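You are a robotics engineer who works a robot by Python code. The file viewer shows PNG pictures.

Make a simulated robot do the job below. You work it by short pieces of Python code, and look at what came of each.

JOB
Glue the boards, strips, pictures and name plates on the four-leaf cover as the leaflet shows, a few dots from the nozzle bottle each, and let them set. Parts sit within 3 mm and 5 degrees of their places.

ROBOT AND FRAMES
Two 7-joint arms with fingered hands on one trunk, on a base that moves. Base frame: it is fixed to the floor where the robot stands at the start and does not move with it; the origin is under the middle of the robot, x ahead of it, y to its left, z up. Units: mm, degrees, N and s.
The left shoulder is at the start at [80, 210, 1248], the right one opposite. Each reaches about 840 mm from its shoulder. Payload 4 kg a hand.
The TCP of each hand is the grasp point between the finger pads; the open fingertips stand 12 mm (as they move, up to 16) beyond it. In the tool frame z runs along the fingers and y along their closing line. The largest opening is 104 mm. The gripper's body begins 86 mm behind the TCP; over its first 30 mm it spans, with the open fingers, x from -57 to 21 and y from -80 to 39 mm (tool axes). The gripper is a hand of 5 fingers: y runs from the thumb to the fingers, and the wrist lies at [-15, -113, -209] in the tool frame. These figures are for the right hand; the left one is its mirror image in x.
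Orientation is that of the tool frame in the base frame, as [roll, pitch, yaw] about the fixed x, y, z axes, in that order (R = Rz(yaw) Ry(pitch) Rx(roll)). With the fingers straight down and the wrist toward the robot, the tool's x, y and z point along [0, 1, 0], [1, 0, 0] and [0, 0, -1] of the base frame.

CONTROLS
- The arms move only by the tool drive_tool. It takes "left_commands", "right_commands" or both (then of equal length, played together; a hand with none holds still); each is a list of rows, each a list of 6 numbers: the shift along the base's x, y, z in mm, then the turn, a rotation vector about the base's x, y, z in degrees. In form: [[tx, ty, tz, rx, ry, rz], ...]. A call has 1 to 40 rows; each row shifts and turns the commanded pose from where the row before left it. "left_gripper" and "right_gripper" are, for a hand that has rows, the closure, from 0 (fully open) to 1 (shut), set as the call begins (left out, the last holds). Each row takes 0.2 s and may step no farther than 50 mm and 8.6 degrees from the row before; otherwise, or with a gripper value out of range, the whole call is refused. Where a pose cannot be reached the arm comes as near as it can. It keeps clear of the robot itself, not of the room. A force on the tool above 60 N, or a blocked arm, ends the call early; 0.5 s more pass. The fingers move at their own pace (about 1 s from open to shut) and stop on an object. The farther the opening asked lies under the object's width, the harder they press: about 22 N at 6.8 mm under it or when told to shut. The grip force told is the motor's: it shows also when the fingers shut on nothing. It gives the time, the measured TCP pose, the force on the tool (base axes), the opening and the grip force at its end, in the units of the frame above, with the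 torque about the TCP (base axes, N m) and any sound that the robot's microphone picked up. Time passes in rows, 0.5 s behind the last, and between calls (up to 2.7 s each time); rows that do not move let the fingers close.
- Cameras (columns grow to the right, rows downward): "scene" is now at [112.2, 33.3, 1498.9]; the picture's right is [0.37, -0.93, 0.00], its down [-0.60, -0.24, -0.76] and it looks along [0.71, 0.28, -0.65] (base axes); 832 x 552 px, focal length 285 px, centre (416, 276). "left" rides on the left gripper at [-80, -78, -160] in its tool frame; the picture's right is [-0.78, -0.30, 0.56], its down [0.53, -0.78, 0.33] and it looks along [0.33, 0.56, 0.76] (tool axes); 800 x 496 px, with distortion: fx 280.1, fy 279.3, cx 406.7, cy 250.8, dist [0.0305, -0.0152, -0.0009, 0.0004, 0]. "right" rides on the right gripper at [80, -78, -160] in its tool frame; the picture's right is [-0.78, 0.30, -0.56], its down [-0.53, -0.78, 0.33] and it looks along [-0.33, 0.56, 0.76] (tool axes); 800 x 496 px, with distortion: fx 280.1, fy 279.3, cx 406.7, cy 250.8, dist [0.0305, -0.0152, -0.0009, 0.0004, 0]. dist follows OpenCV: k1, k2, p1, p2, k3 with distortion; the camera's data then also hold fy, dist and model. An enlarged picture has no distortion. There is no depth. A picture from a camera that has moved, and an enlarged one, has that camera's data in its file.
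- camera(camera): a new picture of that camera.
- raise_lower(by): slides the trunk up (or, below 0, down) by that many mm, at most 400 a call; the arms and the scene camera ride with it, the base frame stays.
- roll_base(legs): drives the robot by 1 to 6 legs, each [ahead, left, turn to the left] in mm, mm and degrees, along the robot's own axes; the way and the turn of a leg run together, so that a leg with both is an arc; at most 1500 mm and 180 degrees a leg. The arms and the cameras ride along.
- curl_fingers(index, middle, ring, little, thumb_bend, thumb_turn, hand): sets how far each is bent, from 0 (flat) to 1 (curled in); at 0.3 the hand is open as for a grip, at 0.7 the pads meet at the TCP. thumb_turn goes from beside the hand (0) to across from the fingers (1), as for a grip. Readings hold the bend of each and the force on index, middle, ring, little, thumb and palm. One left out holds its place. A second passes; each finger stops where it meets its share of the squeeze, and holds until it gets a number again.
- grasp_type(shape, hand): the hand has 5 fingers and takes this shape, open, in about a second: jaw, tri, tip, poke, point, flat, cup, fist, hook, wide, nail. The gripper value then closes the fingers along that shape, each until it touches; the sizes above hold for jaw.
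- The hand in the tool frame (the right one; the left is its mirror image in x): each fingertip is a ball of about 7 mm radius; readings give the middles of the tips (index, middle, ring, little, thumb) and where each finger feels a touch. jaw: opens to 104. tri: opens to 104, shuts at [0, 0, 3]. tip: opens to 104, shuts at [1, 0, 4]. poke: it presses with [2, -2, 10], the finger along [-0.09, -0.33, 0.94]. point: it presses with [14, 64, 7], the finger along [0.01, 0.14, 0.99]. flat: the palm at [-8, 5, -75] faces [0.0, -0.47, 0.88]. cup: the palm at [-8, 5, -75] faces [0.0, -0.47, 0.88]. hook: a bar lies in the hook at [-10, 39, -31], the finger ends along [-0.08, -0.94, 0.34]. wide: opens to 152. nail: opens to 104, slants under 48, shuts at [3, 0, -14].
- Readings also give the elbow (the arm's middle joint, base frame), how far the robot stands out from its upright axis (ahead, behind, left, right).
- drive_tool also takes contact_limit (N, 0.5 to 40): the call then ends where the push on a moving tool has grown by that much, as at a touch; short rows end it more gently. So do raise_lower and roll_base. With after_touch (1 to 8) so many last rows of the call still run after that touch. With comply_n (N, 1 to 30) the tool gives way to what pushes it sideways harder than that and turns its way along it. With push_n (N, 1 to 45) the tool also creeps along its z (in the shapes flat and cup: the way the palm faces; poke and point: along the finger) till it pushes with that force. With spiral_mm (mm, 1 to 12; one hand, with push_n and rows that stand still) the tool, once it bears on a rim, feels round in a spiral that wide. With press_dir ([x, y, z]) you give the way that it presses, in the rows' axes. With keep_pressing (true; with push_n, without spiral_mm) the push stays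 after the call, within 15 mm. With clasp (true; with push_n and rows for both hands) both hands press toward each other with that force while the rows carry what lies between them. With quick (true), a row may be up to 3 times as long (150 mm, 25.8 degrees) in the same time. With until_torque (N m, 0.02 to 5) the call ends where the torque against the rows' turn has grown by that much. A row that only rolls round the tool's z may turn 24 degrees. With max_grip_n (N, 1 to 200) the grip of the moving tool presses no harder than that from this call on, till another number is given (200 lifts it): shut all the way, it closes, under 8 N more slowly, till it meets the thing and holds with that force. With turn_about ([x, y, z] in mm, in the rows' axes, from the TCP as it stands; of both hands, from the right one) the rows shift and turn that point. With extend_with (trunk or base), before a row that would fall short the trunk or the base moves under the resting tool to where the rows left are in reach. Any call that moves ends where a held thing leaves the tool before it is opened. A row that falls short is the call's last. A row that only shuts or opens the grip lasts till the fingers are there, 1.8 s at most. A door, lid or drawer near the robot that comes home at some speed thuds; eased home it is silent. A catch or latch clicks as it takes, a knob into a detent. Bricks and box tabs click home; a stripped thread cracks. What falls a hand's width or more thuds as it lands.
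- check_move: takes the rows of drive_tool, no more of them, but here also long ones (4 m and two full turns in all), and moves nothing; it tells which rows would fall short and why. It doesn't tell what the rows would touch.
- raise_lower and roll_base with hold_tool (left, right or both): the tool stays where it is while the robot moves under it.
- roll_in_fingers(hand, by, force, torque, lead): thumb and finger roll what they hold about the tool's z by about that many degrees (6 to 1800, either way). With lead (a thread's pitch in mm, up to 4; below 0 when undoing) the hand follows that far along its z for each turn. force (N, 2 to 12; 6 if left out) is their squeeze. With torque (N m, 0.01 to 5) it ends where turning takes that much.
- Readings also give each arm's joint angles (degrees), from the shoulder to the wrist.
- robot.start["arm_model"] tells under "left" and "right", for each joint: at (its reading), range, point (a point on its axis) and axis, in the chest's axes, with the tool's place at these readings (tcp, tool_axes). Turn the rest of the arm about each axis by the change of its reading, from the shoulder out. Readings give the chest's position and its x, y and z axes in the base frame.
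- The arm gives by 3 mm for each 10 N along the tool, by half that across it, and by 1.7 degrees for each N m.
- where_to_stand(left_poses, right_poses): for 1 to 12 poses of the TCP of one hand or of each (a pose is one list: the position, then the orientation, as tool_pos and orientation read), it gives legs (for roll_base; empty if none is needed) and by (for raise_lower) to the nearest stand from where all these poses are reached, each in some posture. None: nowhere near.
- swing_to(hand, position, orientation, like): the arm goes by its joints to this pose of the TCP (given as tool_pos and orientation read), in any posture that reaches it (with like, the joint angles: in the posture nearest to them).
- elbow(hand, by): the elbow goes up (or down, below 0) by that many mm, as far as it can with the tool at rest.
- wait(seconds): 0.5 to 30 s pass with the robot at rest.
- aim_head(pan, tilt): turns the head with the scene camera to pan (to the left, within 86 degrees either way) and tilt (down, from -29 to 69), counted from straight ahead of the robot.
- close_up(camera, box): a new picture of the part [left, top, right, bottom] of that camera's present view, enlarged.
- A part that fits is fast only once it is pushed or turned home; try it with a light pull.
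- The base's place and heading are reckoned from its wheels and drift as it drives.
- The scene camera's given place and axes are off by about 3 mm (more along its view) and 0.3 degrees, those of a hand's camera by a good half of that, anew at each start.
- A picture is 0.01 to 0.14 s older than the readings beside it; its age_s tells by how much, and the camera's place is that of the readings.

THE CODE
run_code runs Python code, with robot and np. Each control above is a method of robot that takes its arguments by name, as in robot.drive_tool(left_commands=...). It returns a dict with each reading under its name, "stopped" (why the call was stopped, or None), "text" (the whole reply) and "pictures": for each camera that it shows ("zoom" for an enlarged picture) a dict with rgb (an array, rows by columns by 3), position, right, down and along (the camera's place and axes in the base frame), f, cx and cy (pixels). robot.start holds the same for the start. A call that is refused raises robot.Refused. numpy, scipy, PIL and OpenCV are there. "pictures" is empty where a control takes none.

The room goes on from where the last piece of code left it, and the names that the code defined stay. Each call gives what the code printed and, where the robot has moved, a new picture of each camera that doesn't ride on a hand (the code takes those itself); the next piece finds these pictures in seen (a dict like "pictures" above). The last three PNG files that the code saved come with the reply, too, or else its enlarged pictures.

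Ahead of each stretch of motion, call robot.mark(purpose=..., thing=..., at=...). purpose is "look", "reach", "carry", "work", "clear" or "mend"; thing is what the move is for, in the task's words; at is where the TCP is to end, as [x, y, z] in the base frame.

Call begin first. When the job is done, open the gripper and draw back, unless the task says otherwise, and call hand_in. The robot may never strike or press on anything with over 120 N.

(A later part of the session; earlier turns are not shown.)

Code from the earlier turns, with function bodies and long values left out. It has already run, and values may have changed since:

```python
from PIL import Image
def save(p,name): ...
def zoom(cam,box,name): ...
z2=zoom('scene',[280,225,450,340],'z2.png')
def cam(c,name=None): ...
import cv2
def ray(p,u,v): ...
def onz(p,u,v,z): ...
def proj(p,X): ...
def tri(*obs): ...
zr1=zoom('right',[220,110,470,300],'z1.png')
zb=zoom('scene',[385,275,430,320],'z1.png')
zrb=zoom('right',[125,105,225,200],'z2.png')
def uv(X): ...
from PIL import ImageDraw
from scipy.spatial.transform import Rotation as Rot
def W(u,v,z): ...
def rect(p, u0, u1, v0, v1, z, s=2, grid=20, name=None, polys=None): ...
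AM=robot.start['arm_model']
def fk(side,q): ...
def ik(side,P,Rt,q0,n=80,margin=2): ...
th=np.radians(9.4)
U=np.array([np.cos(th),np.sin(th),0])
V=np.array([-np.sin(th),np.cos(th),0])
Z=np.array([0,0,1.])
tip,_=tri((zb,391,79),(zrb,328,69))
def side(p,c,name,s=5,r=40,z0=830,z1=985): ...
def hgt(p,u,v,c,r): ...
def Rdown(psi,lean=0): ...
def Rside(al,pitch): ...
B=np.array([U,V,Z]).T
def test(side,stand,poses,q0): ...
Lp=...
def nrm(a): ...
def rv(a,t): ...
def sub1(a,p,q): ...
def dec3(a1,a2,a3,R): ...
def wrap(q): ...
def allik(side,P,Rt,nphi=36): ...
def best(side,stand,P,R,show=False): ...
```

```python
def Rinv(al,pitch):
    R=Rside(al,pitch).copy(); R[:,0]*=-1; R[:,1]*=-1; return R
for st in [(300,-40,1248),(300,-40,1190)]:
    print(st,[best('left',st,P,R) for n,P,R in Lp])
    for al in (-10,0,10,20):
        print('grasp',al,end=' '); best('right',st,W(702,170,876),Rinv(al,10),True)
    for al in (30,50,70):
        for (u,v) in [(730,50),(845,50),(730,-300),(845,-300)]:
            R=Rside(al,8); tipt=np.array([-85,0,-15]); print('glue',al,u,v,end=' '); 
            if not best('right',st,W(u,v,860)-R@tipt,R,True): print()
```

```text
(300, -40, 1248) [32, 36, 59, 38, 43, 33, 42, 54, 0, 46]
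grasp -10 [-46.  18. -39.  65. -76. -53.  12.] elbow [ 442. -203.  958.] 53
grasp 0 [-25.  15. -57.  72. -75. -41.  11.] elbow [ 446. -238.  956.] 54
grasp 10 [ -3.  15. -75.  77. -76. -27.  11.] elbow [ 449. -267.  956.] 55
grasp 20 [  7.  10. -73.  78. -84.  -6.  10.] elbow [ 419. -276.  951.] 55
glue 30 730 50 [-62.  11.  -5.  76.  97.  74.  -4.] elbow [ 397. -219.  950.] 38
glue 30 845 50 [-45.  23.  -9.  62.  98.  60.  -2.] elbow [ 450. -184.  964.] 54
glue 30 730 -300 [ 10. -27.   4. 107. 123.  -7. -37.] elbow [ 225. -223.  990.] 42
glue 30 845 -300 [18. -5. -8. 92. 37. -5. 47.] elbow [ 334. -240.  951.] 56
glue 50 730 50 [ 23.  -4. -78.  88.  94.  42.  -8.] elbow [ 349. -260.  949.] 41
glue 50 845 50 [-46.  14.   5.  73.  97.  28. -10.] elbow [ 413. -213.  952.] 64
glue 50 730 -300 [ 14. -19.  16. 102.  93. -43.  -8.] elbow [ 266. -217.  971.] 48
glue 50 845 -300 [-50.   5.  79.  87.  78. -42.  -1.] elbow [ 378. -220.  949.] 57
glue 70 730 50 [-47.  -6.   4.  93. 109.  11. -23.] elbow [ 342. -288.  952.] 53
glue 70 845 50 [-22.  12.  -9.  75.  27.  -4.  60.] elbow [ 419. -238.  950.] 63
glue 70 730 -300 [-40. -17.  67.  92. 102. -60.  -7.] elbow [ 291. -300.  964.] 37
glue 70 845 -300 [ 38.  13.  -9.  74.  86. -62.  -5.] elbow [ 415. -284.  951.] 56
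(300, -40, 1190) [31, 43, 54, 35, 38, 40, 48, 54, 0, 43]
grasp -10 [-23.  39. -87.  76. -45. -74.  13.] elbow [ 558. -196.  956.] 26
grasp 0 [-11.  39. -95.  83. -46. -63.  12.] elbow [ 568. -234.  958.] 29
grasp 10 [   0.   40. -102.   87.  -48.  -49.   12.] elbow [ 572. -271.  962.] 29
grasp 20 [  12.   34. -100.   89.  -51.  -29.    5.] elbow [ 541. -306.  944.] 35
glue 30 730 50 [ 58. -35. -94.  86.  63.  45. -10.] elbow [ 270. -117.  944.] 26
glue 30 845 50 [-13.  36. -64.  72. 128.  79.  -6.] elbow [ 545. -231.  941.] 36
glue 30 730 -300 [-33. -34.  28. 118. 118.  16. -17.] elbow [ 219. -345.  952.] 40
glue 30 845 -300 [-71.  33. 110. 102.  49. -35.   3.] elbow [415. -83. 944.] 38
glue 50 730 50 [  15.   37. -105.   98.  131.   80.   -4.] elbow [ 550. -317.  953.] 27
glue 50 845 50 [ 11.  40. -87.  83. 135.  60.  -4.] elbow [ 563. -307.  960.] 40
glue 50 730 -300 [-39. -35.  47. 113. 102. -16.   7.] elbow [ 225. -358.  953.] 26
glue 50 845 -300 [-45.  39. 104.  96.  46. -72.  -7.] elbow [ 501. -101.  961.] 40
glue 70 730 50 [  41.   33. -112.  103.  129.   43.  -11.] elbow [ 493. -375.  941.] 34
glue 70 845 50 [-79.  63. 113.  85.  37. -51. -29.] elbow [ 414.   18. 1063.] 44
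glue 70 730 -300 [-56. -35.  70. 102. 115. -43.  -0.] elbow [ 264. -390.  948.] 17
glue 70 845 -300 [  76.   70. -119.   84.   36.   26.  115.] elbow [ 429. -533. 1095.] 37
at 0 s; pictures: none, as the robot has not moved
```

```python
robot.mark(purpose='reach',thing='nozzle bottle and parts on the bench',at=[665,283,876])
r=robot.roll_base(legs=[[300,-15,9.7]])
print(r['text'])
R1=cam('right','r1.png'); L1=cam('left','l1.png')
```

```text
clock: 2.8
left_tool_pos: [548.1, 444.0, 1158.5]
left_orientation: [-179.8, 0.2, 99.7]
left_wrist_force: [1.1, -0.7, -0.4]
left_torque: [0.03, 0.0, 0.0]
left_grip_width: 103.7
left_finger_force: 0.1
left_shape: jaw
left_bend: [0.3, 0.3, 0.3, 0.3, 0.3, 0.97]
left_finger forces: [0.0, 0.0, 0.1, 0.0, 0.0, 0.0]
left_fingertips: [[-6.6, 58.4, 3.0], [10.9, 59.2, 4.2], [28.2, 60.2, 0.0], [42.4, 57.1, -18.7], [0.7, -58.9, 1.9]]
left_joint angles: [-87.9, -66.6, 145.7, 122.2, 83.5, -113.0, 12.2]
left_elbow: [280.3, 491.6, 1115.0]
right_tool_pos: [841.0, 134.3, 1118.4]
right_orientation: [-179.8, 0.0, 99.7]
right_wrist_force: [-0.2, -0.2, 0.5]
right_torque: [-0.01, 0.0, 0.02]
right_grip_width: 103.6
right_finger_force: 0.1
right_shape: jaw
right_bend: [0.3, 0.3, 0.3, 0.3, 0.3, 0.97]
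right_finger forces: [0.0, 0.1, 0.1, 0.0, 0.0, 0.0]
right_fingertips: [[6.1, 57.6, 3.4], [-10.8, 59.7, 4.1], [-27.9, 58.8, -0.2], [-43.5, 56.7, -19.1], [-0.2, -59.0, 2.2]]
right_joint angles: [-10.1, 66.6, -34.9, 81.2, 12.1, -109.4, 42.5]
right_elbow: [671.2, -104.2, 1113.3]
trunk travel left (down, up): [-623.0, 217.0]
robot x, y, heading: [298.1, 11.6, 9.6]
stands out: [629.0, 270.0, 544.0, 283.0]
chest position: [305.5, 12.5, 1249.2]
chest axes: [[0.9858, 0.1681, -0.003], [-0.1681, 0.9858, -0.0015], [0.0027, 0.002, 1.0]]
head pan, tilt: [21.5, 40.3]
at 3 s; pictures: scene, r1.png, l1.png
```

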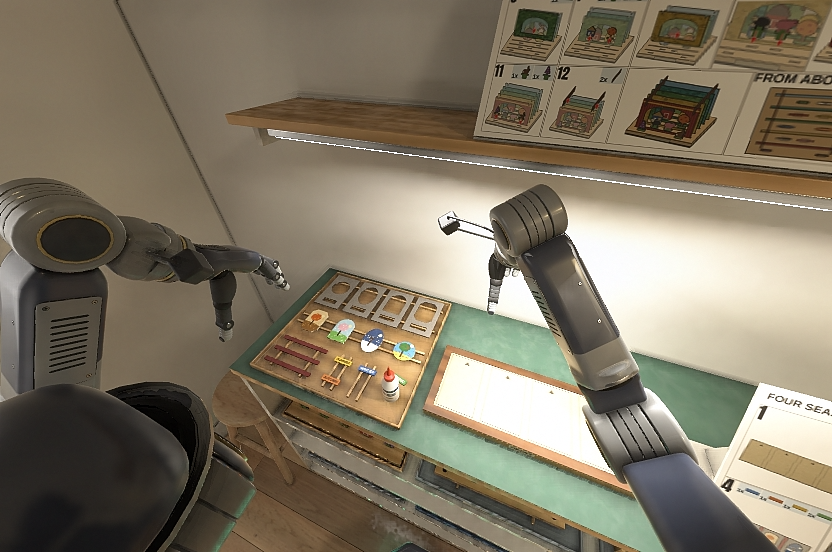

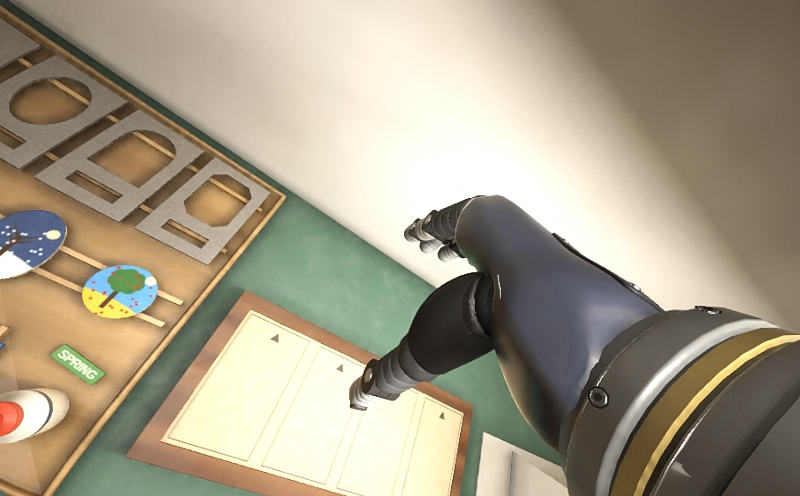

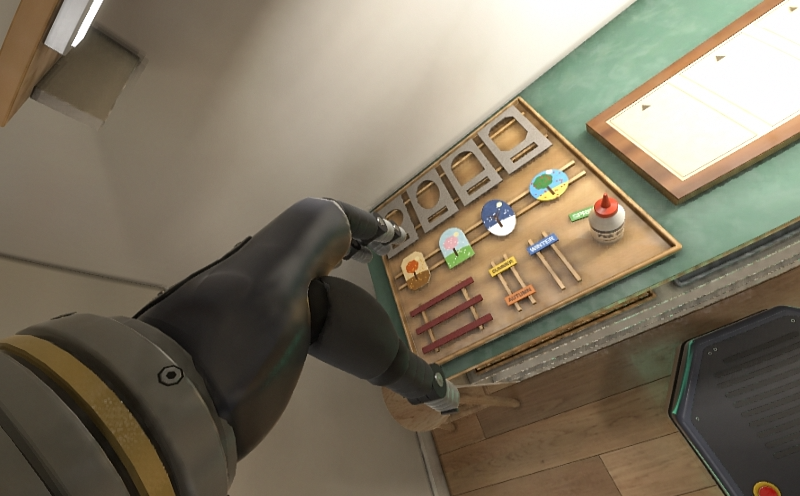

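```python
def zq(c,box):
    return robot.close_up(camera=c,box=[float(b) for b in box])['pictures']['zoom']
def look(c,pts,base=None,pad=4):
    p=base if base is not None else cam(c)
    q=proj(p,pts); h,w=p['rgb'].shape[:2]
    b=[max(0,q[:,0].min()-pad),max(0,q[:,1].min()-pad),min(w,q[:,0].max()+pad),min(h,q[:,1].max()+pad)]
    return zq(c,[int(b[0]),int(b[1]),int(np.ceil(b[2])),int(np.ceil(b[3]))])
def lookuv(c,u0,u1,v0,v1,z,base=None):
    return look(c,[W(u,v,z) for u in (u0,u1) for v in (v0,v1)],base)
S1=cam('scene')
C1={c:lookuv(c,690,880,-130,100,855,b) for c,b in (('scene',S1),('left',L1),('right',R1))}
for c in C1: rect(C1[c],680,890,-135,105,855,4,10,f't_{c}.png')
```

```text
at 3 s; pictures: t_scene.png, t_left.png, t_right.png
```

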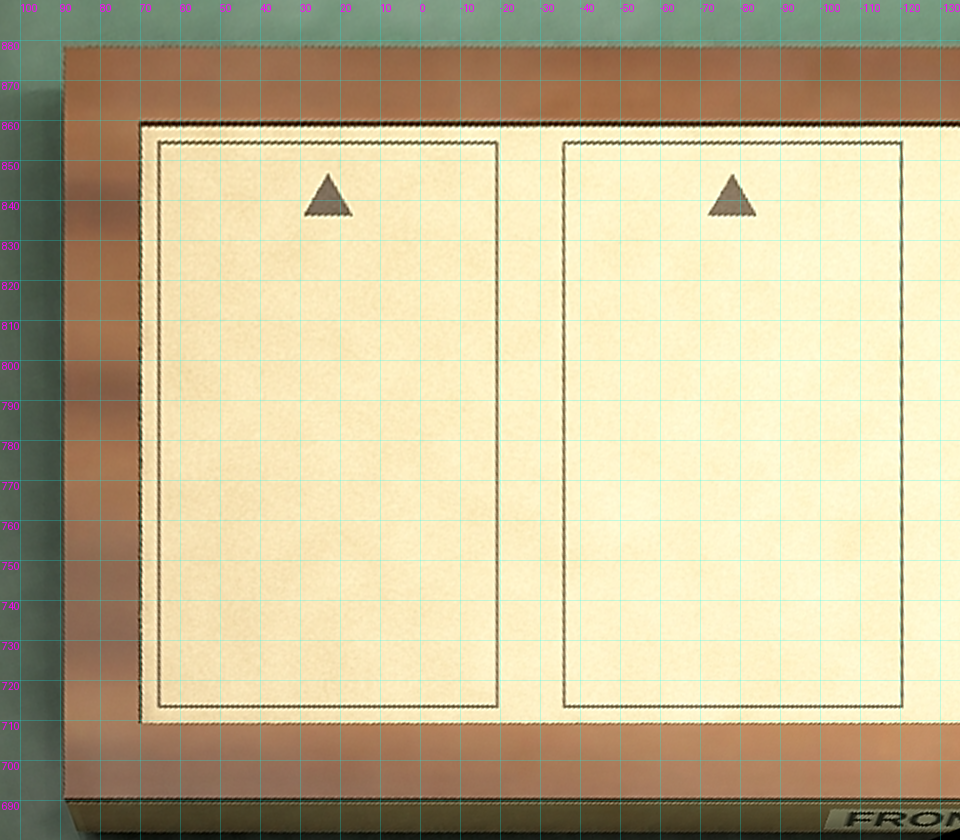

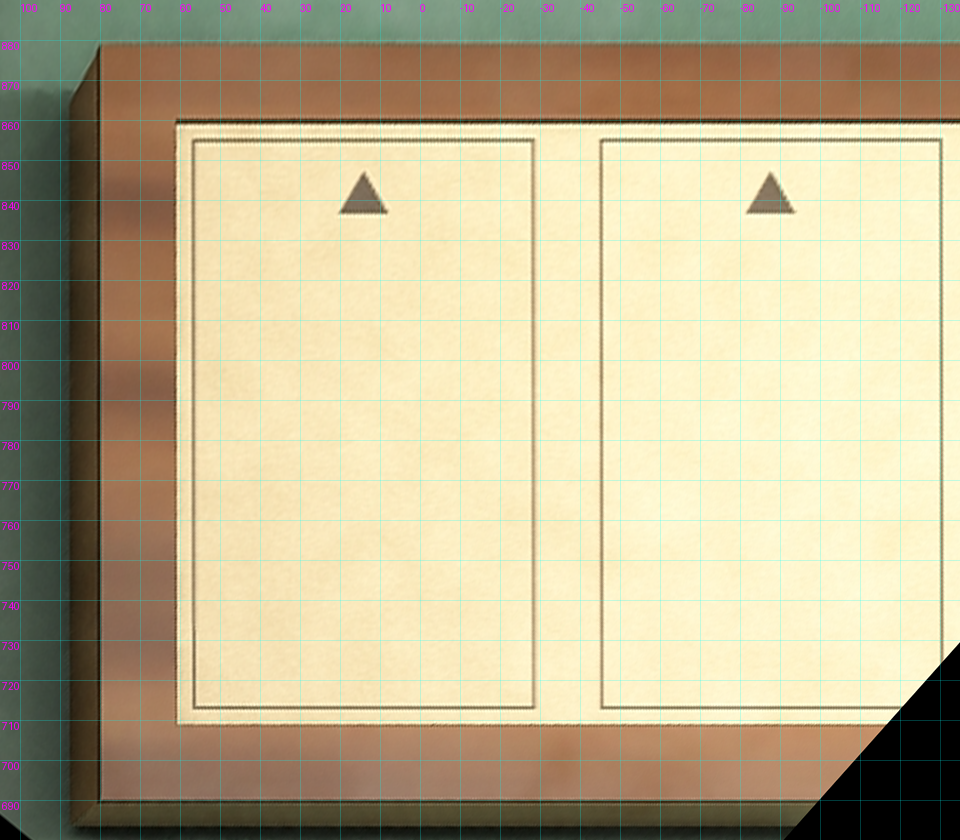

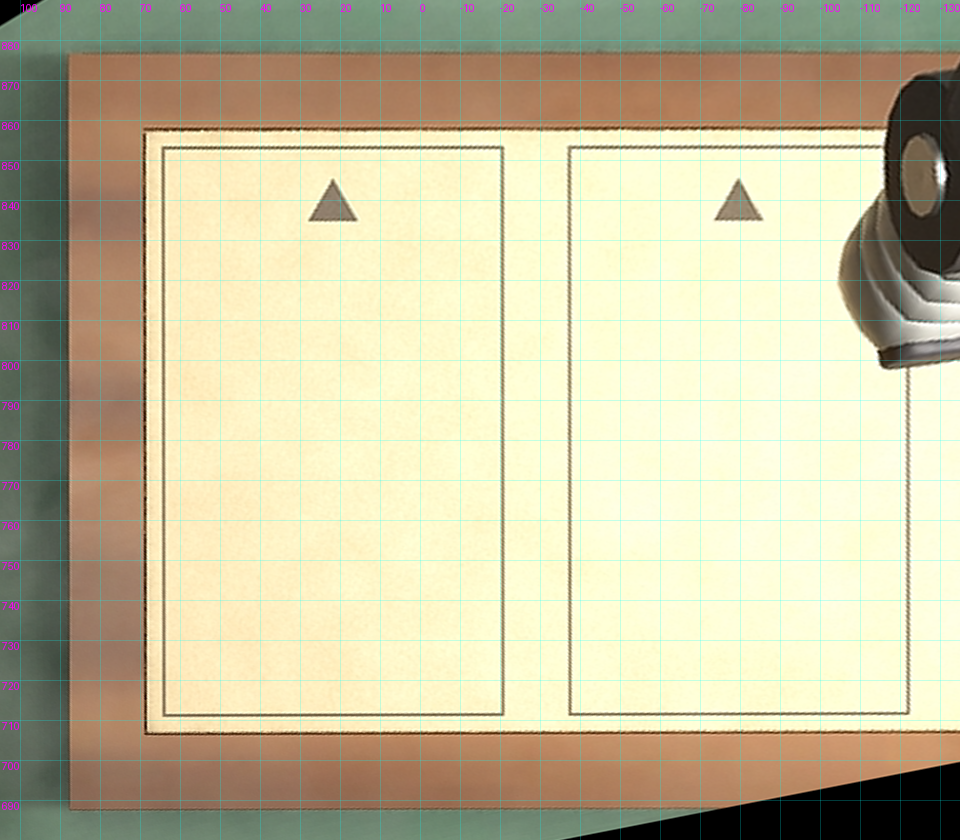

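```python
bp=[W(700+a,168+b,z) for a in (-45,45) for b in (-45,45) for z in (845,970)]
Bz={c:look(c,bp,b) for c,b in (('scene',S1),('left',L1),('right',R1))}
for c in Bz: save(Bz[c],f't_{c}.png')
```

```text
at 3 s; pictures: t_scene.png, t_left.png, t_right.png
```

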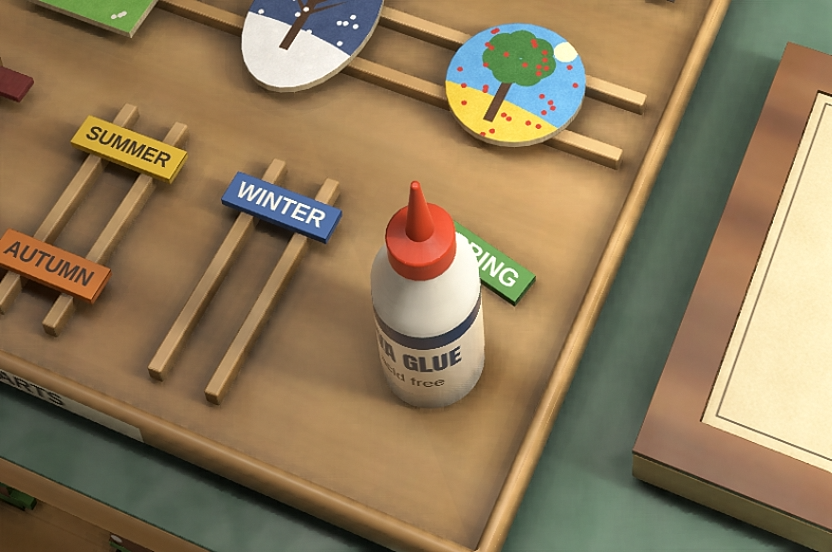

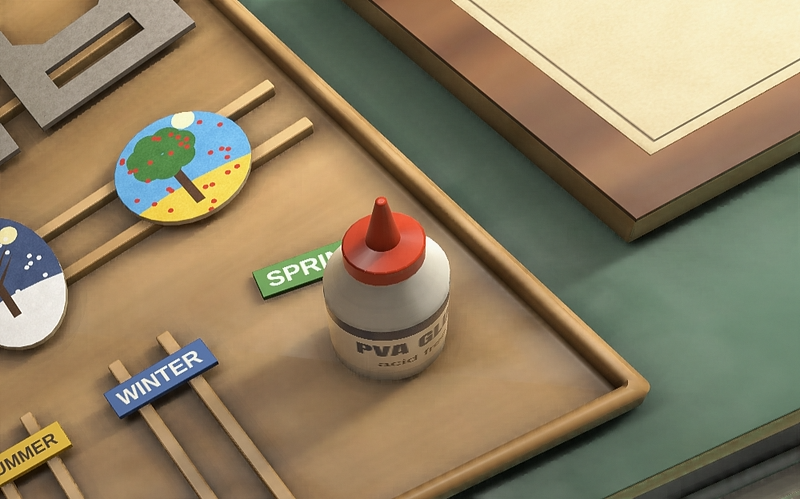

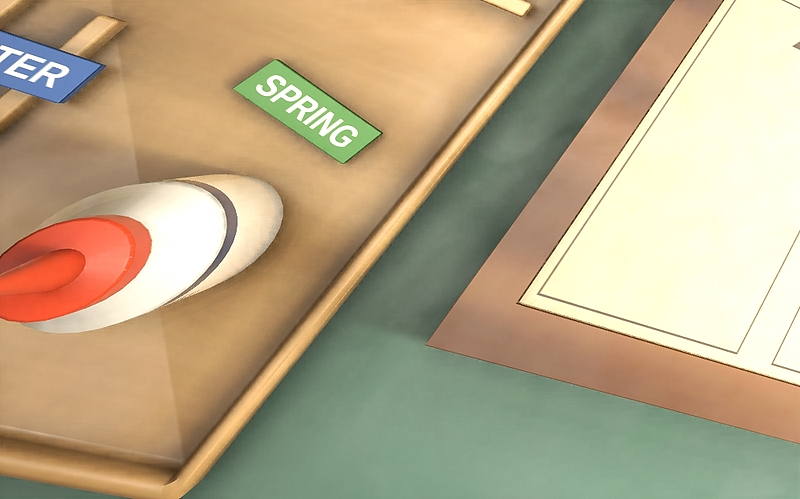

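```python
s,l,rr=Bz['scene'],Bz['left'],Bz['right']
def T(nm,*o):
    X,e=tri(*o); print(nm,uv(X),e); return X
T('tip s-l',(s,415,183),(l,381,200))
T('leaf corner s-l',(s,716,417),(l,656,139)); T('leaf corner s-r',(s,716,417),(rr,538,294)); T('l-r',(l,656,139),(rr,538,294))
T('holder s-r',(s,633,452),(rr,426,344)); T('holder s-l',(s,633,452),(l,635,220)); T('holder foot s-l',(s,632,476),(l,630,241))
T('spring nr s-r',(s,516,299),(rr,343,163)); T('spring fr s-r',(s,536,273),(rr,381,133)); T('spring nl l-r',(l,263,294),(rr,234,87)); T('spring fl l-r',(l,253,272),(rr,274,61))
T('winter nr s-r',(s,326,237),(rr,60,102)); T('winter nr s-l',(s,326,237),(l,218,361)); T('winter fr s-r',(s,342,211),(rr,101,65));
T('tray corner s-r',(s,484,551),(rr,180,483)); T('tray corner s-l',(s,484,551),(l,640,383))
for z in (846,850): print(uv(onz(s,429,409,z)),uv(onz(l,390,381,z)),uv(onz(rr,283,205,z)))
```

```text
tip s-l [694.7 168.5 972.5] [0.1, 0.1]
leaf corner s-l [706.   63.4 871.4] [0.9, 0.9]
leaf corner s-r [711.5  64.6 858. ] [0.5, 0.5]
l-r [710.9  62.3 864.9] [2.5, 2.5]
holder s-r [688.5  87.7 858.6] [0.4, 0.4]
holder s-l [684.4  86.5 869.4] [0.6, 0.6]
holder foot s-l [683.5  86.1 853.2] [0.8, 0.8]
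spring nr s-r [730.7 151.5 848.5] [0.2, 0.2]
spring fr s-r [743.3 148.6 848.4] [0.4, 0.4]
spring nl l-r [740.9 193.2 854.3] [2.1, 2.1]
spring fl l-r [752.5 190.3 853.7] [2.0, 2.0]
winter nr s-r [722.9 228.4 856. ] [0.5, 0.5]
winter nr s-l [716.7 224.  869.3] [0.1, 0.1]
winter fr s-r [735.8 228.7 854.9] [0.1, 0.1]
tray corner s-r [640.  123.8 854.3] [0.2, 0.2]
tray corner s-l [635.2 121.7 866.3] [0.5, 0.5]
[680.8 164.8 846. ] [682.3 175.6 846. ] [713.  157.6 846. ]
[679.1 163.8 850. ] [681.1 176.4 850. ] [713.6 156.8 850. ]
at 3 s; pictures: none, as the robot has not moved
```

```python
ST={}
def upd(r):
    for k,v in r.items():
        if k not in('pictures',): ST[k]=v
    return r
def pose(s): return np.array(ST[s+'_tool_pos'],float), Rot.from_euler('xyz',ST[s+'_orientation'],degrees=True).as_matrix()
def rep(r,sides=('left','right')):
    upd(r); print('t',r.get('clock'),'stopped:',r['stopped'], '| '.join(l for l in r['text'].split('\n') if 'sound' in l.lower() or 'short' in l.lower() or 'heard' in l.lower()))
    for s in sides:
        P,R=pose(s)
        print(' ',s,'uvz',uv(P),'ori',ST[s+'_orientation'],'F',ST[s+'_wrist_force'],'w',ST[s+'_grip_width'],'gf',ST[s+'_finger_force'],'ff',ST[s+'_finger forces'])
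        print('     tips',ST[s+'_fingertips'],'q',np.round(ST[s+'_joint angles']).astype(int).tolist())
robot.mark(purpose='reach',thing='nozzle bottle',at=W(699,168,881).tolist())
r=robot.grasp_type(shape='tri',hand='right'); upd(r)
r=robot.grasp_type(shape='nail',hand='left'); rep(r); print(r['text'])
a=zq('left',[280,170,480,430]); save(a,'z1.png')
a=zq('right',[320,170,520,430]); save(a,'z2.png')
```

```text
t 4.6 stopped: None 
  left uvz [ 611.3  349.7 1158.2] ori [-179.8, 0.2, 99.7] F [0.0, -0.6, 1.1] w 97.9 gf 0.1 ff [0.1, 0.1, 0.0, 0.1, 0.1, 0.1]
     tips [[-0.1, 57.2, 2.7], [8.9, -3.0, -42.6], [24.6, -6.8, -52.4], [35.9, -8.8, -56.6], [0.7, -58.9, 1.9]] q [-88, -66, 146, 122, 84, -113, 12]
  right uvz [ 851.1   -4.8 1118. ] ori [-179.9, 0.0, 99.7] F [-0.9, -0.8, 0.4] w 102.2 gf 0.0 ff [0.0, 0.0, 0.1, 0.1, 0.0, 0.1]
     tips [[9.4, 57.3, 3.2], [-9.4, 59.0, 4.3], [-25.0, -6.8, -54.4], [-36.1, -9.2, -60.7], [0.3, -59.9, 2.4]] q [-10, 67, -35, 81, 12, -109, 42]
clock: 4.6
left_tool_pos: [546.0, 444.9, 1158.2]
left_orientation: [-179.8, 0.2, 99.7]
left_wrist_force: [0.0, -0.6, 1.1]
left_torque: [-0.01, -0.02, 0.0]
left_grip_width: 97.9
left_finger_force: 0.1
left_shape: nail
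left_bend: [0.31, 0.9, 0.93, 0.93, 0.3, 0.97]
left_finger forces: [0.1, 0.1, 0.0, 0.1, 0.1, 0.1]
left_fingertips: [[-0.1, 57.2, 2.7], [8.9, -3.0, -42.6], [24.6, -6.8, -52.4], [35.9, -8.8, -56.6], [0.7, -58.9, 1.9]]
left_joint angles: [-87.8, -66.5, 145.8, 122.3, 83.6, -113.0, 12.3]
left_elbow: [280.3, 491.6, 1115.0]
right_tool_pos: [840.5, 134.3, 1118.0]
right_orientation: [-179.9, 0.0, 99.7]
right_wrist_force: [-0.9, -0.8, 0.4]
right_torque: [0.04, 0.0, 0.02]
right_grip_width: 102.2
right_finger_force: 0.0
right_shape: tri
right_bend: [0.31, 0.3, 0.95, 0.96, 0.3, 0.97]
right_finger forces: [0.0, 0.0, 0.1, 0.1, 0.0, 0.1]
right_fingertips: [[9.4, 57.3, 3.2], [-9.4, 59.0, 4.3], [-25.0, -6.8, -54.4], [-36.1, -9.2, -60.7], [0.3, -59.9, 2.4]]
right_joint angles: [-10.1, 66.6, -34.9, 81.3, 12.1, -109.4, 42.5]
right_elbow: [671.2, -104.2, 1113.3]
trunk travel left (down, up): [-623.0, 217.0]
robot x, y, heading: [298.2, 11.7, 9.6]
stands out: [628.0, 270.0, 544.0, 283.0]
chest position: [304.0, 12.0, 1248.1]
chest axes: [[0.9858, 0.1681, -0.0021], [-0.1681, 0.9858, -0.0015], [0.0019, 0.0018, 1.0]]
head pan, tilt: [21.5, 40.3]
at 6 s; pictures: scene, z1.png, z2.png
```

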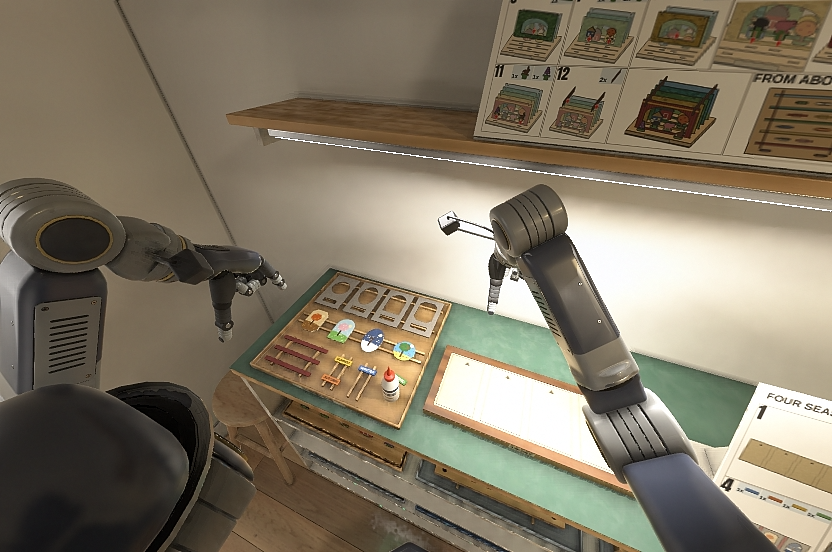

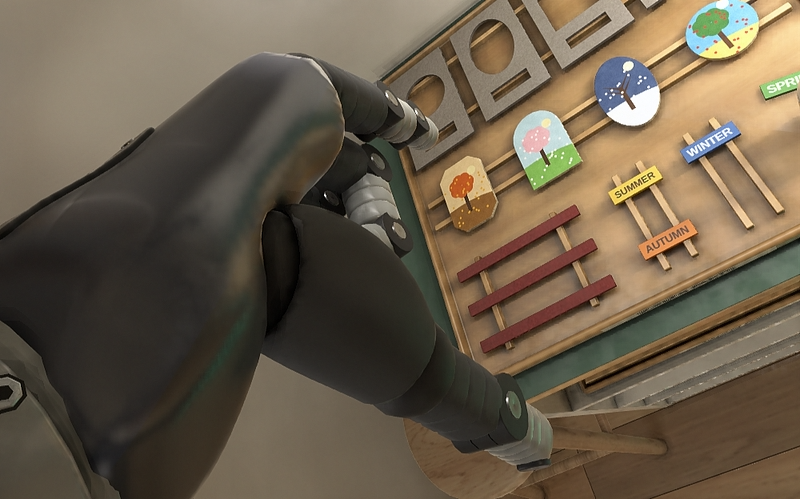

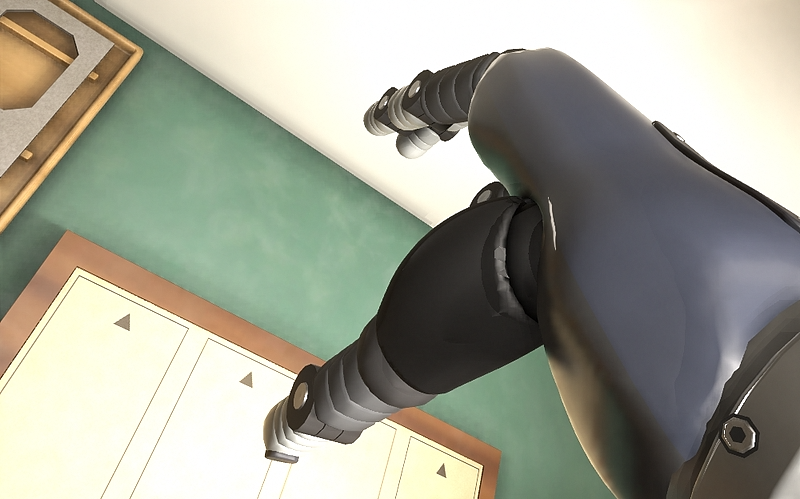

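```python
def toolpt(p,s,u,v,x):
    P,R=pose(s); o,d=ray(p,u,v); o=R.T@(o-P); d=R.T@d; return (o+d*(x-o[0])/d[0]).round(1)
aL=zq('left',[280,170,480,430])
for px in [(377,160),(398,229),(413,232),(392,150),(330,200)]: print(px,toolpt(aL,'left',*px,2),toolpt(aL,'left',*px,9))
P,R=pose('left'); print(proj(aL,[P+R@np.array(t) for t in ST['left_fingertips']]).round(0))
from scipy.spatial.transform import Slerp
def plan(P0,R0,way,step=38,astep=7.5,blend=25):
    # dense path through waypoints with rounded corners; returns positions, rotations and cost (in rows)
    pts=[(np.array(P0,float),Rot.from_matrix(R0))]+[(np.array(p,float),Rot.from_matrix(r)) for p,r in way]
    Ps=[];Qs=[]
    for (a,ra),(b,rb) in zip(pts[:-1],pts[1:]):
        d=(rb*ra.inv()).as_rotvec(); n=max(2,int(max(np.linalg.norm(b-a),np.degrees(np.linalg.norm(d))*step/astep)))
        t=np.arange(n)/n
        Ps.append(a+t[:,None]*(b-a)); Qs.append((Rot.from_rotvec(t[:,None]*d)*ra).as_quat())
    Ps=np.vstack(Ps+[pts[-1][0][None]]); Qs=np.vstack(Qs+[pts[-1][1].as_quat()[None]])
    for i in range(1,len(Qs)):
        if Qs[i]@Qs[i-1]<0: Qs[i]*=-1
    N=len(Ps); P2=Ps.copy(); Q2=Qs.copy()
    for i in range(N):
        k=min(int(blend),i,N-1-i); P2[i]=Ps[i-k:i+k+1].mean(0); Q2[i]=Qs[i-k:i+k+1].mean(0)
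    Rs=Rot.from_quat(Q2)
    c=np.maximum(np.linalg.norm(np.diff(P2,axis=0),axis=1)/step,np.degrees((Rs[1:]*Rs[:-1].inv()).magnitude())/astep)+1e-6
    return P2,Rs,np.r_[0,np.cumsum(c)]
def rows_of(pl,n):
    P2,Rs,c=pl
    w=np.minimum(1,np.minimum(np.arange(1,n+1)/2.2,np.arange(n,0,-1)/2.6)); s=np.r_[0,np.cumsum(w)]/w.sum()*c[-1]; s[-1]=c[-1]
    Pn=np.stack([np.interp(s,c,P2[:,i]) for i in range(3)],1); Rn=Slerp(c,Rs)(s)
    return np.c_[np.diff(Pn,axis=0),np.degrees((Rn[1:]*Rn[:-1].inv()).as_rotvec())]
def nrows(pl):
    n=1
    while np.minimum(1,np.minimum(np.arange(1,n+1)/2.2,np.arange(n,0,-1)/2.6)).sum()<pl[2][-1]: n+=1
    return n
def mk(left=None,right=None,hold=0,nmin=1,**kw):
    pls={s:plan(*pose(s),w,**kw) for s,w in (('left',left),('right',right)) if w}
    n=max([nrows(p) for p in pls.values()]+[nmin])
    return {s+'_commands':np.vstack([rows_of(p,n),np.zeros((hold,6))]).tolist() for s,p in pls.items()}
Rg=Rinv(0,8)
c=mk(right=[(W(690,168,1010),Rg),(W(699,168,881),Rg)]); print(len(c['right_commands'])); print(robot.check_move(**c)['text'])
c=mk(left=[(W(658,447,905),Rdown(0))]); print(len(c['left_commands'])); print(robot.check_move(**c)['text'])
```

```text
(377, 160) [  2.   32.  -32.7] [  9.   41.3 -21.9]
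(398, 229) [  2.    4.6 -31.9] [  9.   11.5 -21. ]
(413, 232) [  2.    5.6 -23.7] [  9.   12.7 -12.1]
(392, 150) [  2.   41.5 -21.2] [ 9.  51.6 -9.4]
(330, 200) [  2.    6.1 -60.9] [  9.   13.2 -52.4]
[[424. 138.]
 [364. 254.]
 [304. 285.]
 [267. 307.]
 [525. 436.]]
20
every row is in reach
right fingertips at the last pose, as now bent (base frame): [[652.0, 337.0, 873.0], [656.0, 338.0, 891.0], [611.0, 264.0, 915.0], [607.0, 261.0, 927.0], [672.0, 220.0, 882.0]]
9
every row is in reach
left fingertips at the last pose, as now bent (base frame): [[632.0, 556.0, 903.0], [570.0, 554.0, 952.0], [563.0, 569.0, 960.0], [560.0, 580.0, 966.0], [516.0, 536.0, 903.0]]
at 9 s; pictures: scene, 032_zoom.png
```

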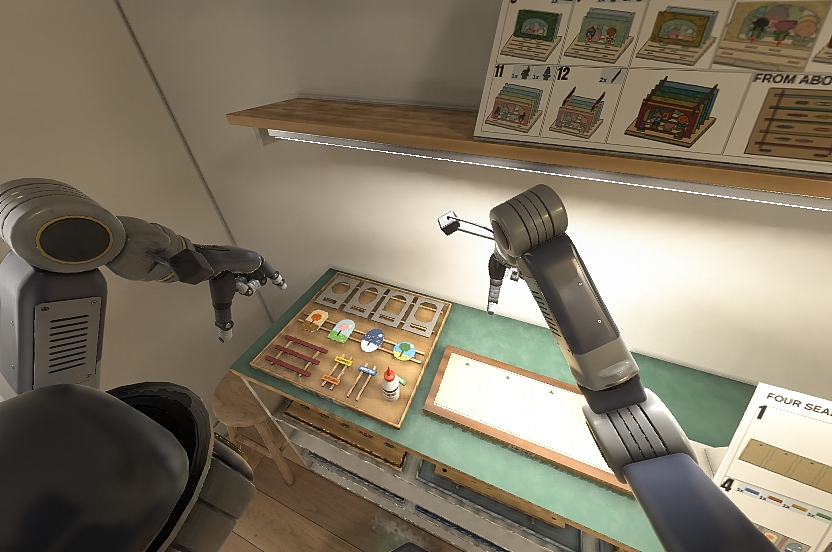

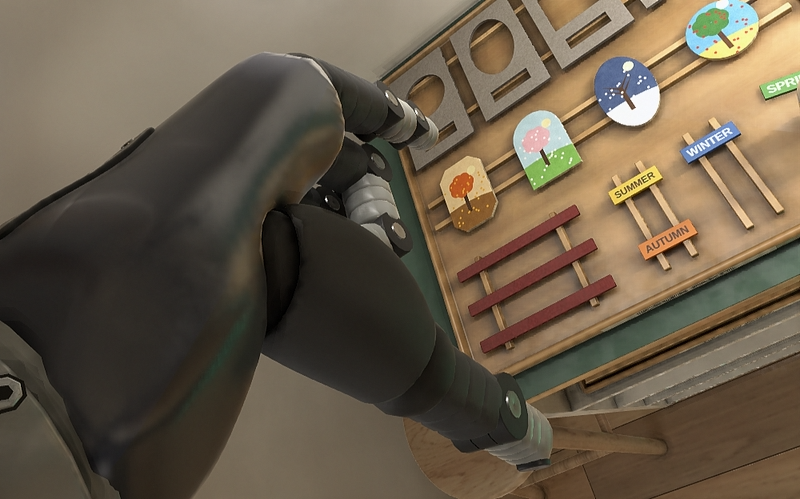

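```python
S1=cam('scene'); L1=cam('left')
a=lookuv('scene',625,760,130,545,859,S1); rect(a,615,770,115,555,859,2.8,10,'z1.png')
b=lookuv('left',625,760,130,545,859,L1); rect(b,615,770,115,555,859,2.8,10,'z2.png')
a2=lookuv('scene',760,1020,130,545,859,S1); rect(a2,755,1030,115,555,859,2.8,10,'z3.png')
```

```text
at 14 s; pictures: z1.png, z2.png, z3.png
```

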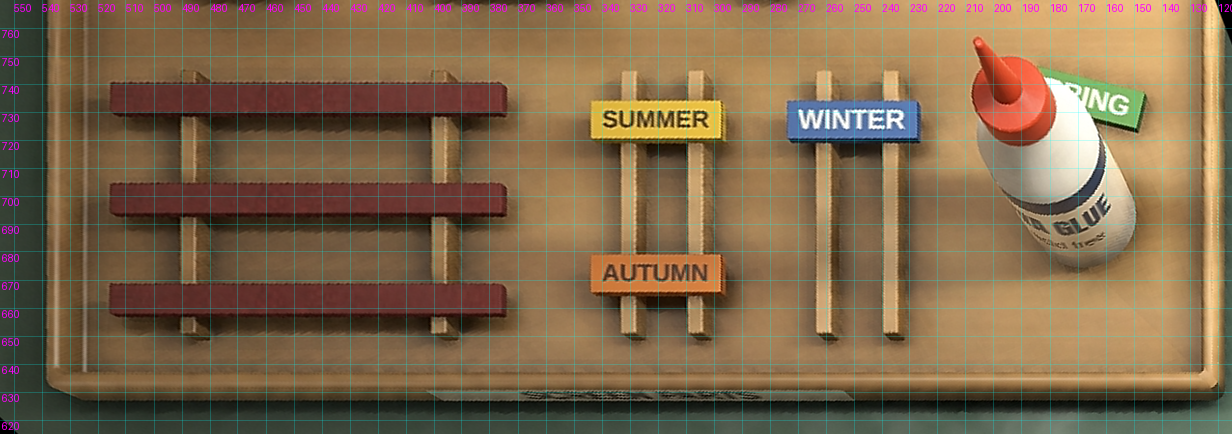

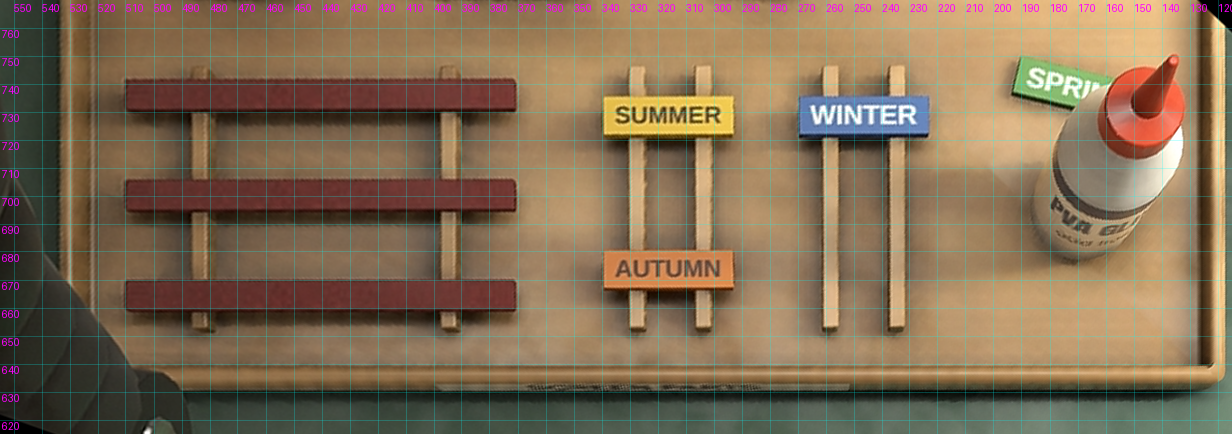

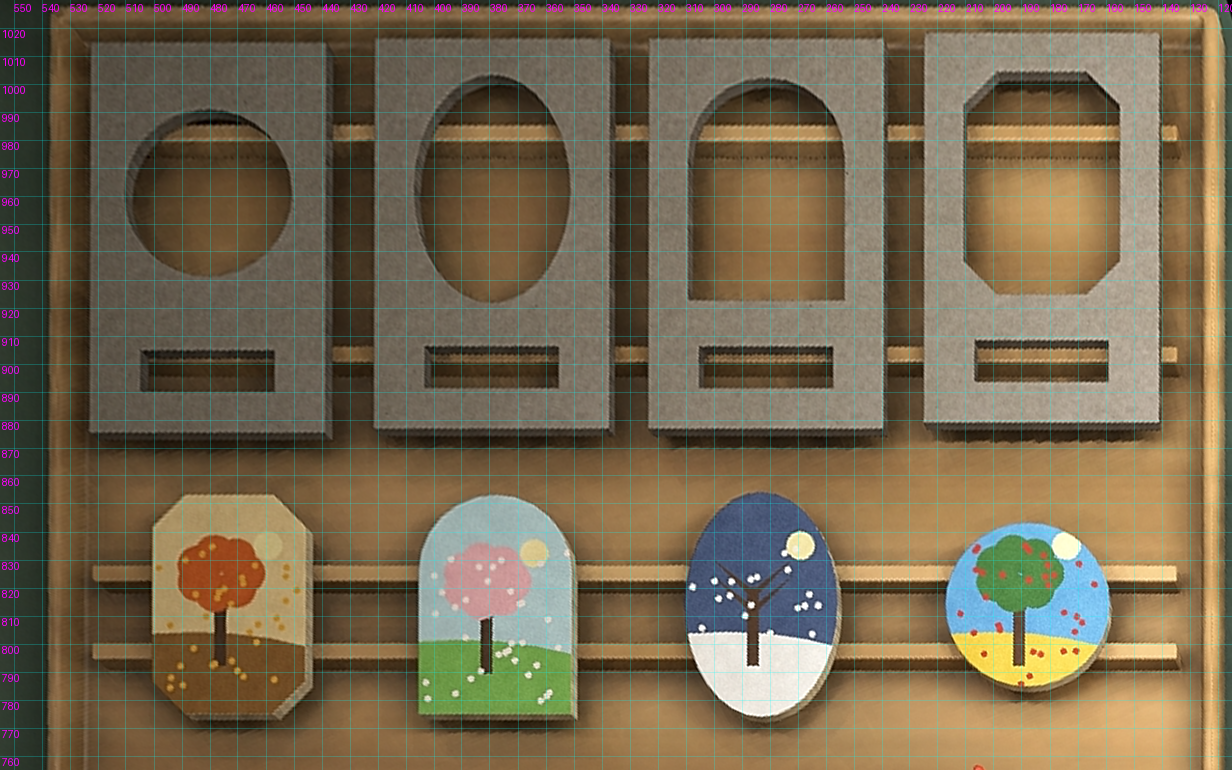

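```python
def go(left=None,right=None,hold=0,nmin=1,step=38,astep=7.5,blend=25,quiet=False,**kw):
    c=mk(left,right,hold,nmin,step=step,astep=astep,blend=blend)
    r=robot.drive_tool(**c,**kw)
    if quiet: upd(r)
    if not quiet or r['stopped']: rep(r,[s for s,w in (('left',left),('right',right)) if w])
    return r
robot.mark(purpose='reach',thing='nozzle bottle (right hand), first strip (left hand)',at=W(699,168,881).tolist())
r=go(left=[(W(735.7,444,900),Rdown(0))],right=[(W(693,168,1000),Rg)],left_gripper=0.78,right_gripper=0.3)
R2=cam('right','r.png'); L2=cam('left','l.png')
print(r['text'])
```

```text
t 18.6 stopped: None 
  left uvz [733.4 440.3 901.4] ori [-179.8, 0.2, 99.7] F [-0.5, -0.2, 0.0] w 22.8 gf 0.0 ff [0.1, 0.0, 0.1, 0.0, 0.0, 0.0]
     tips [[-2.3, 19.1, -13.9], [8.9, -3.4, -46.9], [24.9, -7.1, -55.0], [36.8, -7.4, -61.9], [-1.6, -19.2, -15.1]] q [-87, -43, 112, 90, 53, -70, -21]
  right uvz [ 690.5  166.9 1001.7] ori [-179.1, 81.8, -169.7] F [0.3, -0.5, 0.4] w 73.6 gf 0.0 ff [0.0, 0.1, 0.0, 0.1, 0.0, 0.0]
     tips [[9.1, 42.7, 4.2], [-8.5, 43.6, 4.3], [-25.0, -6.8, -54.4], [-37.2, -8.6, -60.6], [0.0, -43.7, 2.8]] q [-14, 59, -107, 95, -29, -79, 15]
clock: 18.6
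left_tool_pos: [651.6, 554.2, 901.4]
left_orientation: [-179.8, 0.2, 99.7]
left_wrist_force: [-0.5, -0.2, 0.0]
left_torque: [0.02, -0.01, -0.02]
left_grip_width: 22.8
left_finger_force: 0.0
left_shape: nail
left_bend: [0.72, 0.93, 0.95, 0.96, 0.5, 1.0]
left_finger forces: [0.1, 0.0, 0.1, 0.0, 0.0, 0.0]
left_fingertips: [[-2.3, 19.1, -13.9], [8.9, -3.4, -46.9], [24.9, -7.1, -55.0], [36.8, -7.4, -61.9], [-1.6, -19.2, -15.1]]
left_joint angles: [-86.6, -42.6, 112.2, 89.8, 53.2, -70.0, -20.9]
left_elbow: [284.4, 417.5, 1020.9]
right_tool_pos: [654.0, 277.4, 1001.7]
right_orientation: [-179.1, 81.8, -169.7]
right_wrist_force: [0.3, -0.5, 0.4]
right_torque: [-0.01, -0.03, 0.02]
right_grip_width: 73.6
right_finger_force: 0.0
right_shape: tri
right_bend: [0.42, 0.42, 0.95, 0.96, 0.42, 0.99]
right_finger forces: [0.0, 0.1, 0.0, 0.1, 0.0, 0.0]
right_fingertips: [[9.1, 42.7, 4.2], [-8.5, 43.6, 4.3], [-25.0, -6.8, -54.4], [-37.2, -8.6, -60.6], [0.0, -43.7, 2.8]]
right_joint angles: [-14.2, 58.7, -106.6, 94.9, -28.8, -79.2, 15.4]
right_elbow: [661.3, -96.6, 1095.1]
left joints allow a turn about the tool's z of: [70.0, -80.0]
right joints allow a turn about the tool's z of: [150.0, -180.0]
trunk travel left (down, up): [-623.0, 217.0]
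robot x, y, heading: [298.2, 11.7, 9.6]
stands out: [499.0, 270.0, 542.0, 286.0]
chest position: [303.5, 11.9, 1247.2]
chest axes: [[0.9858, 0.1681, -0.0018], [-0.1681, 0.9858, -0.0016], [0.0015, 0.0019, 1.0]]
head pan, tilt: [21.5, 40.3]
at 19 s; pictures: scene, r.png, l.png
```

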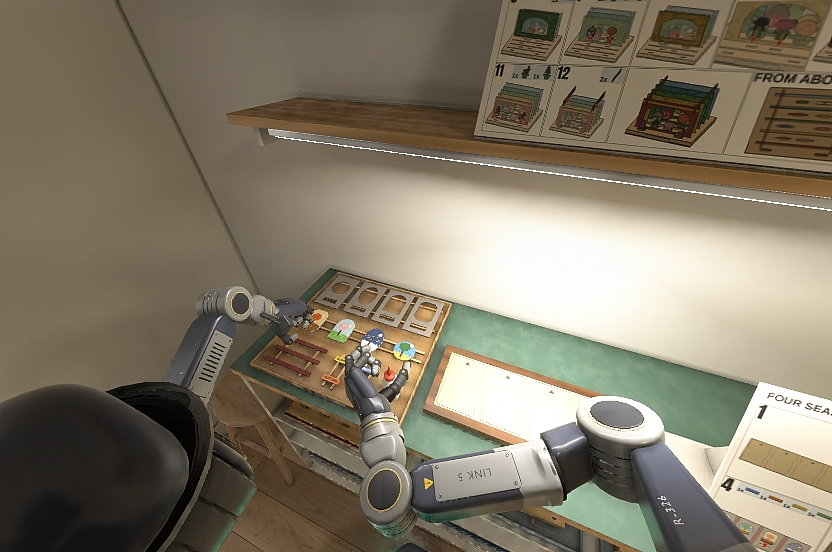

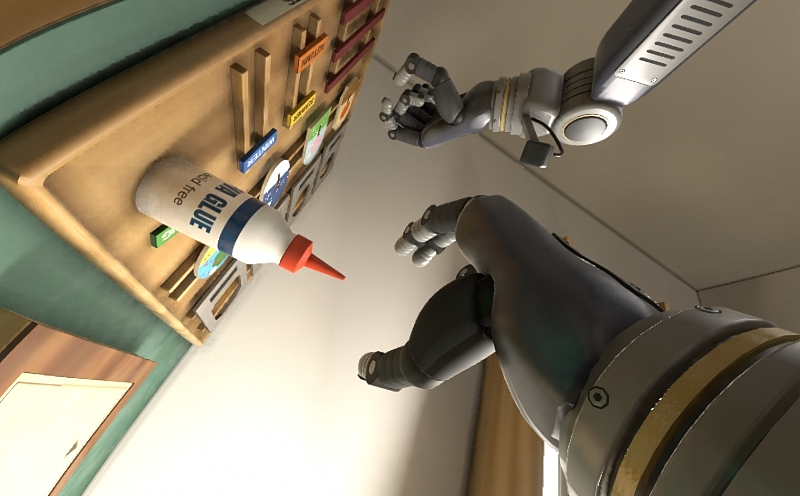

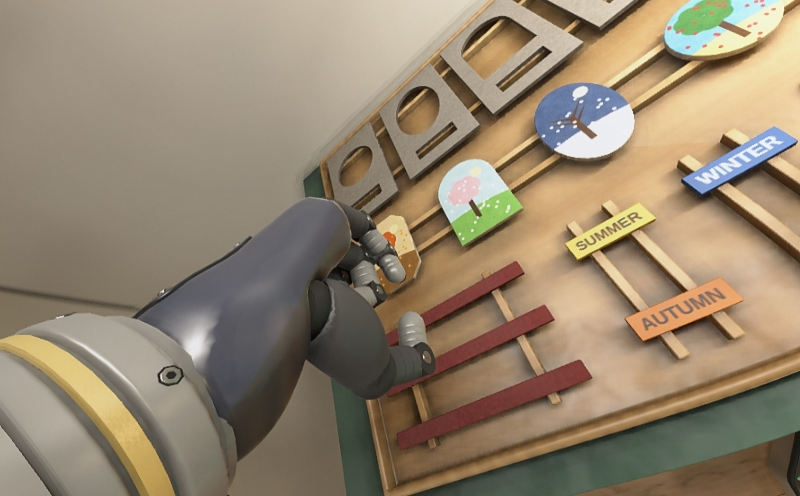

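```python
a=zq('right',[365,45,465,150]); save(a,'z1.png')
b=zq('left',[350,220,470,390]); save(b,'z2.png')
c_=zq('right',[120,140,360,300]); save(c_,'z3.png')
```

```text
at 19 s; pictures: z1.png, z2.png, z3.png
```

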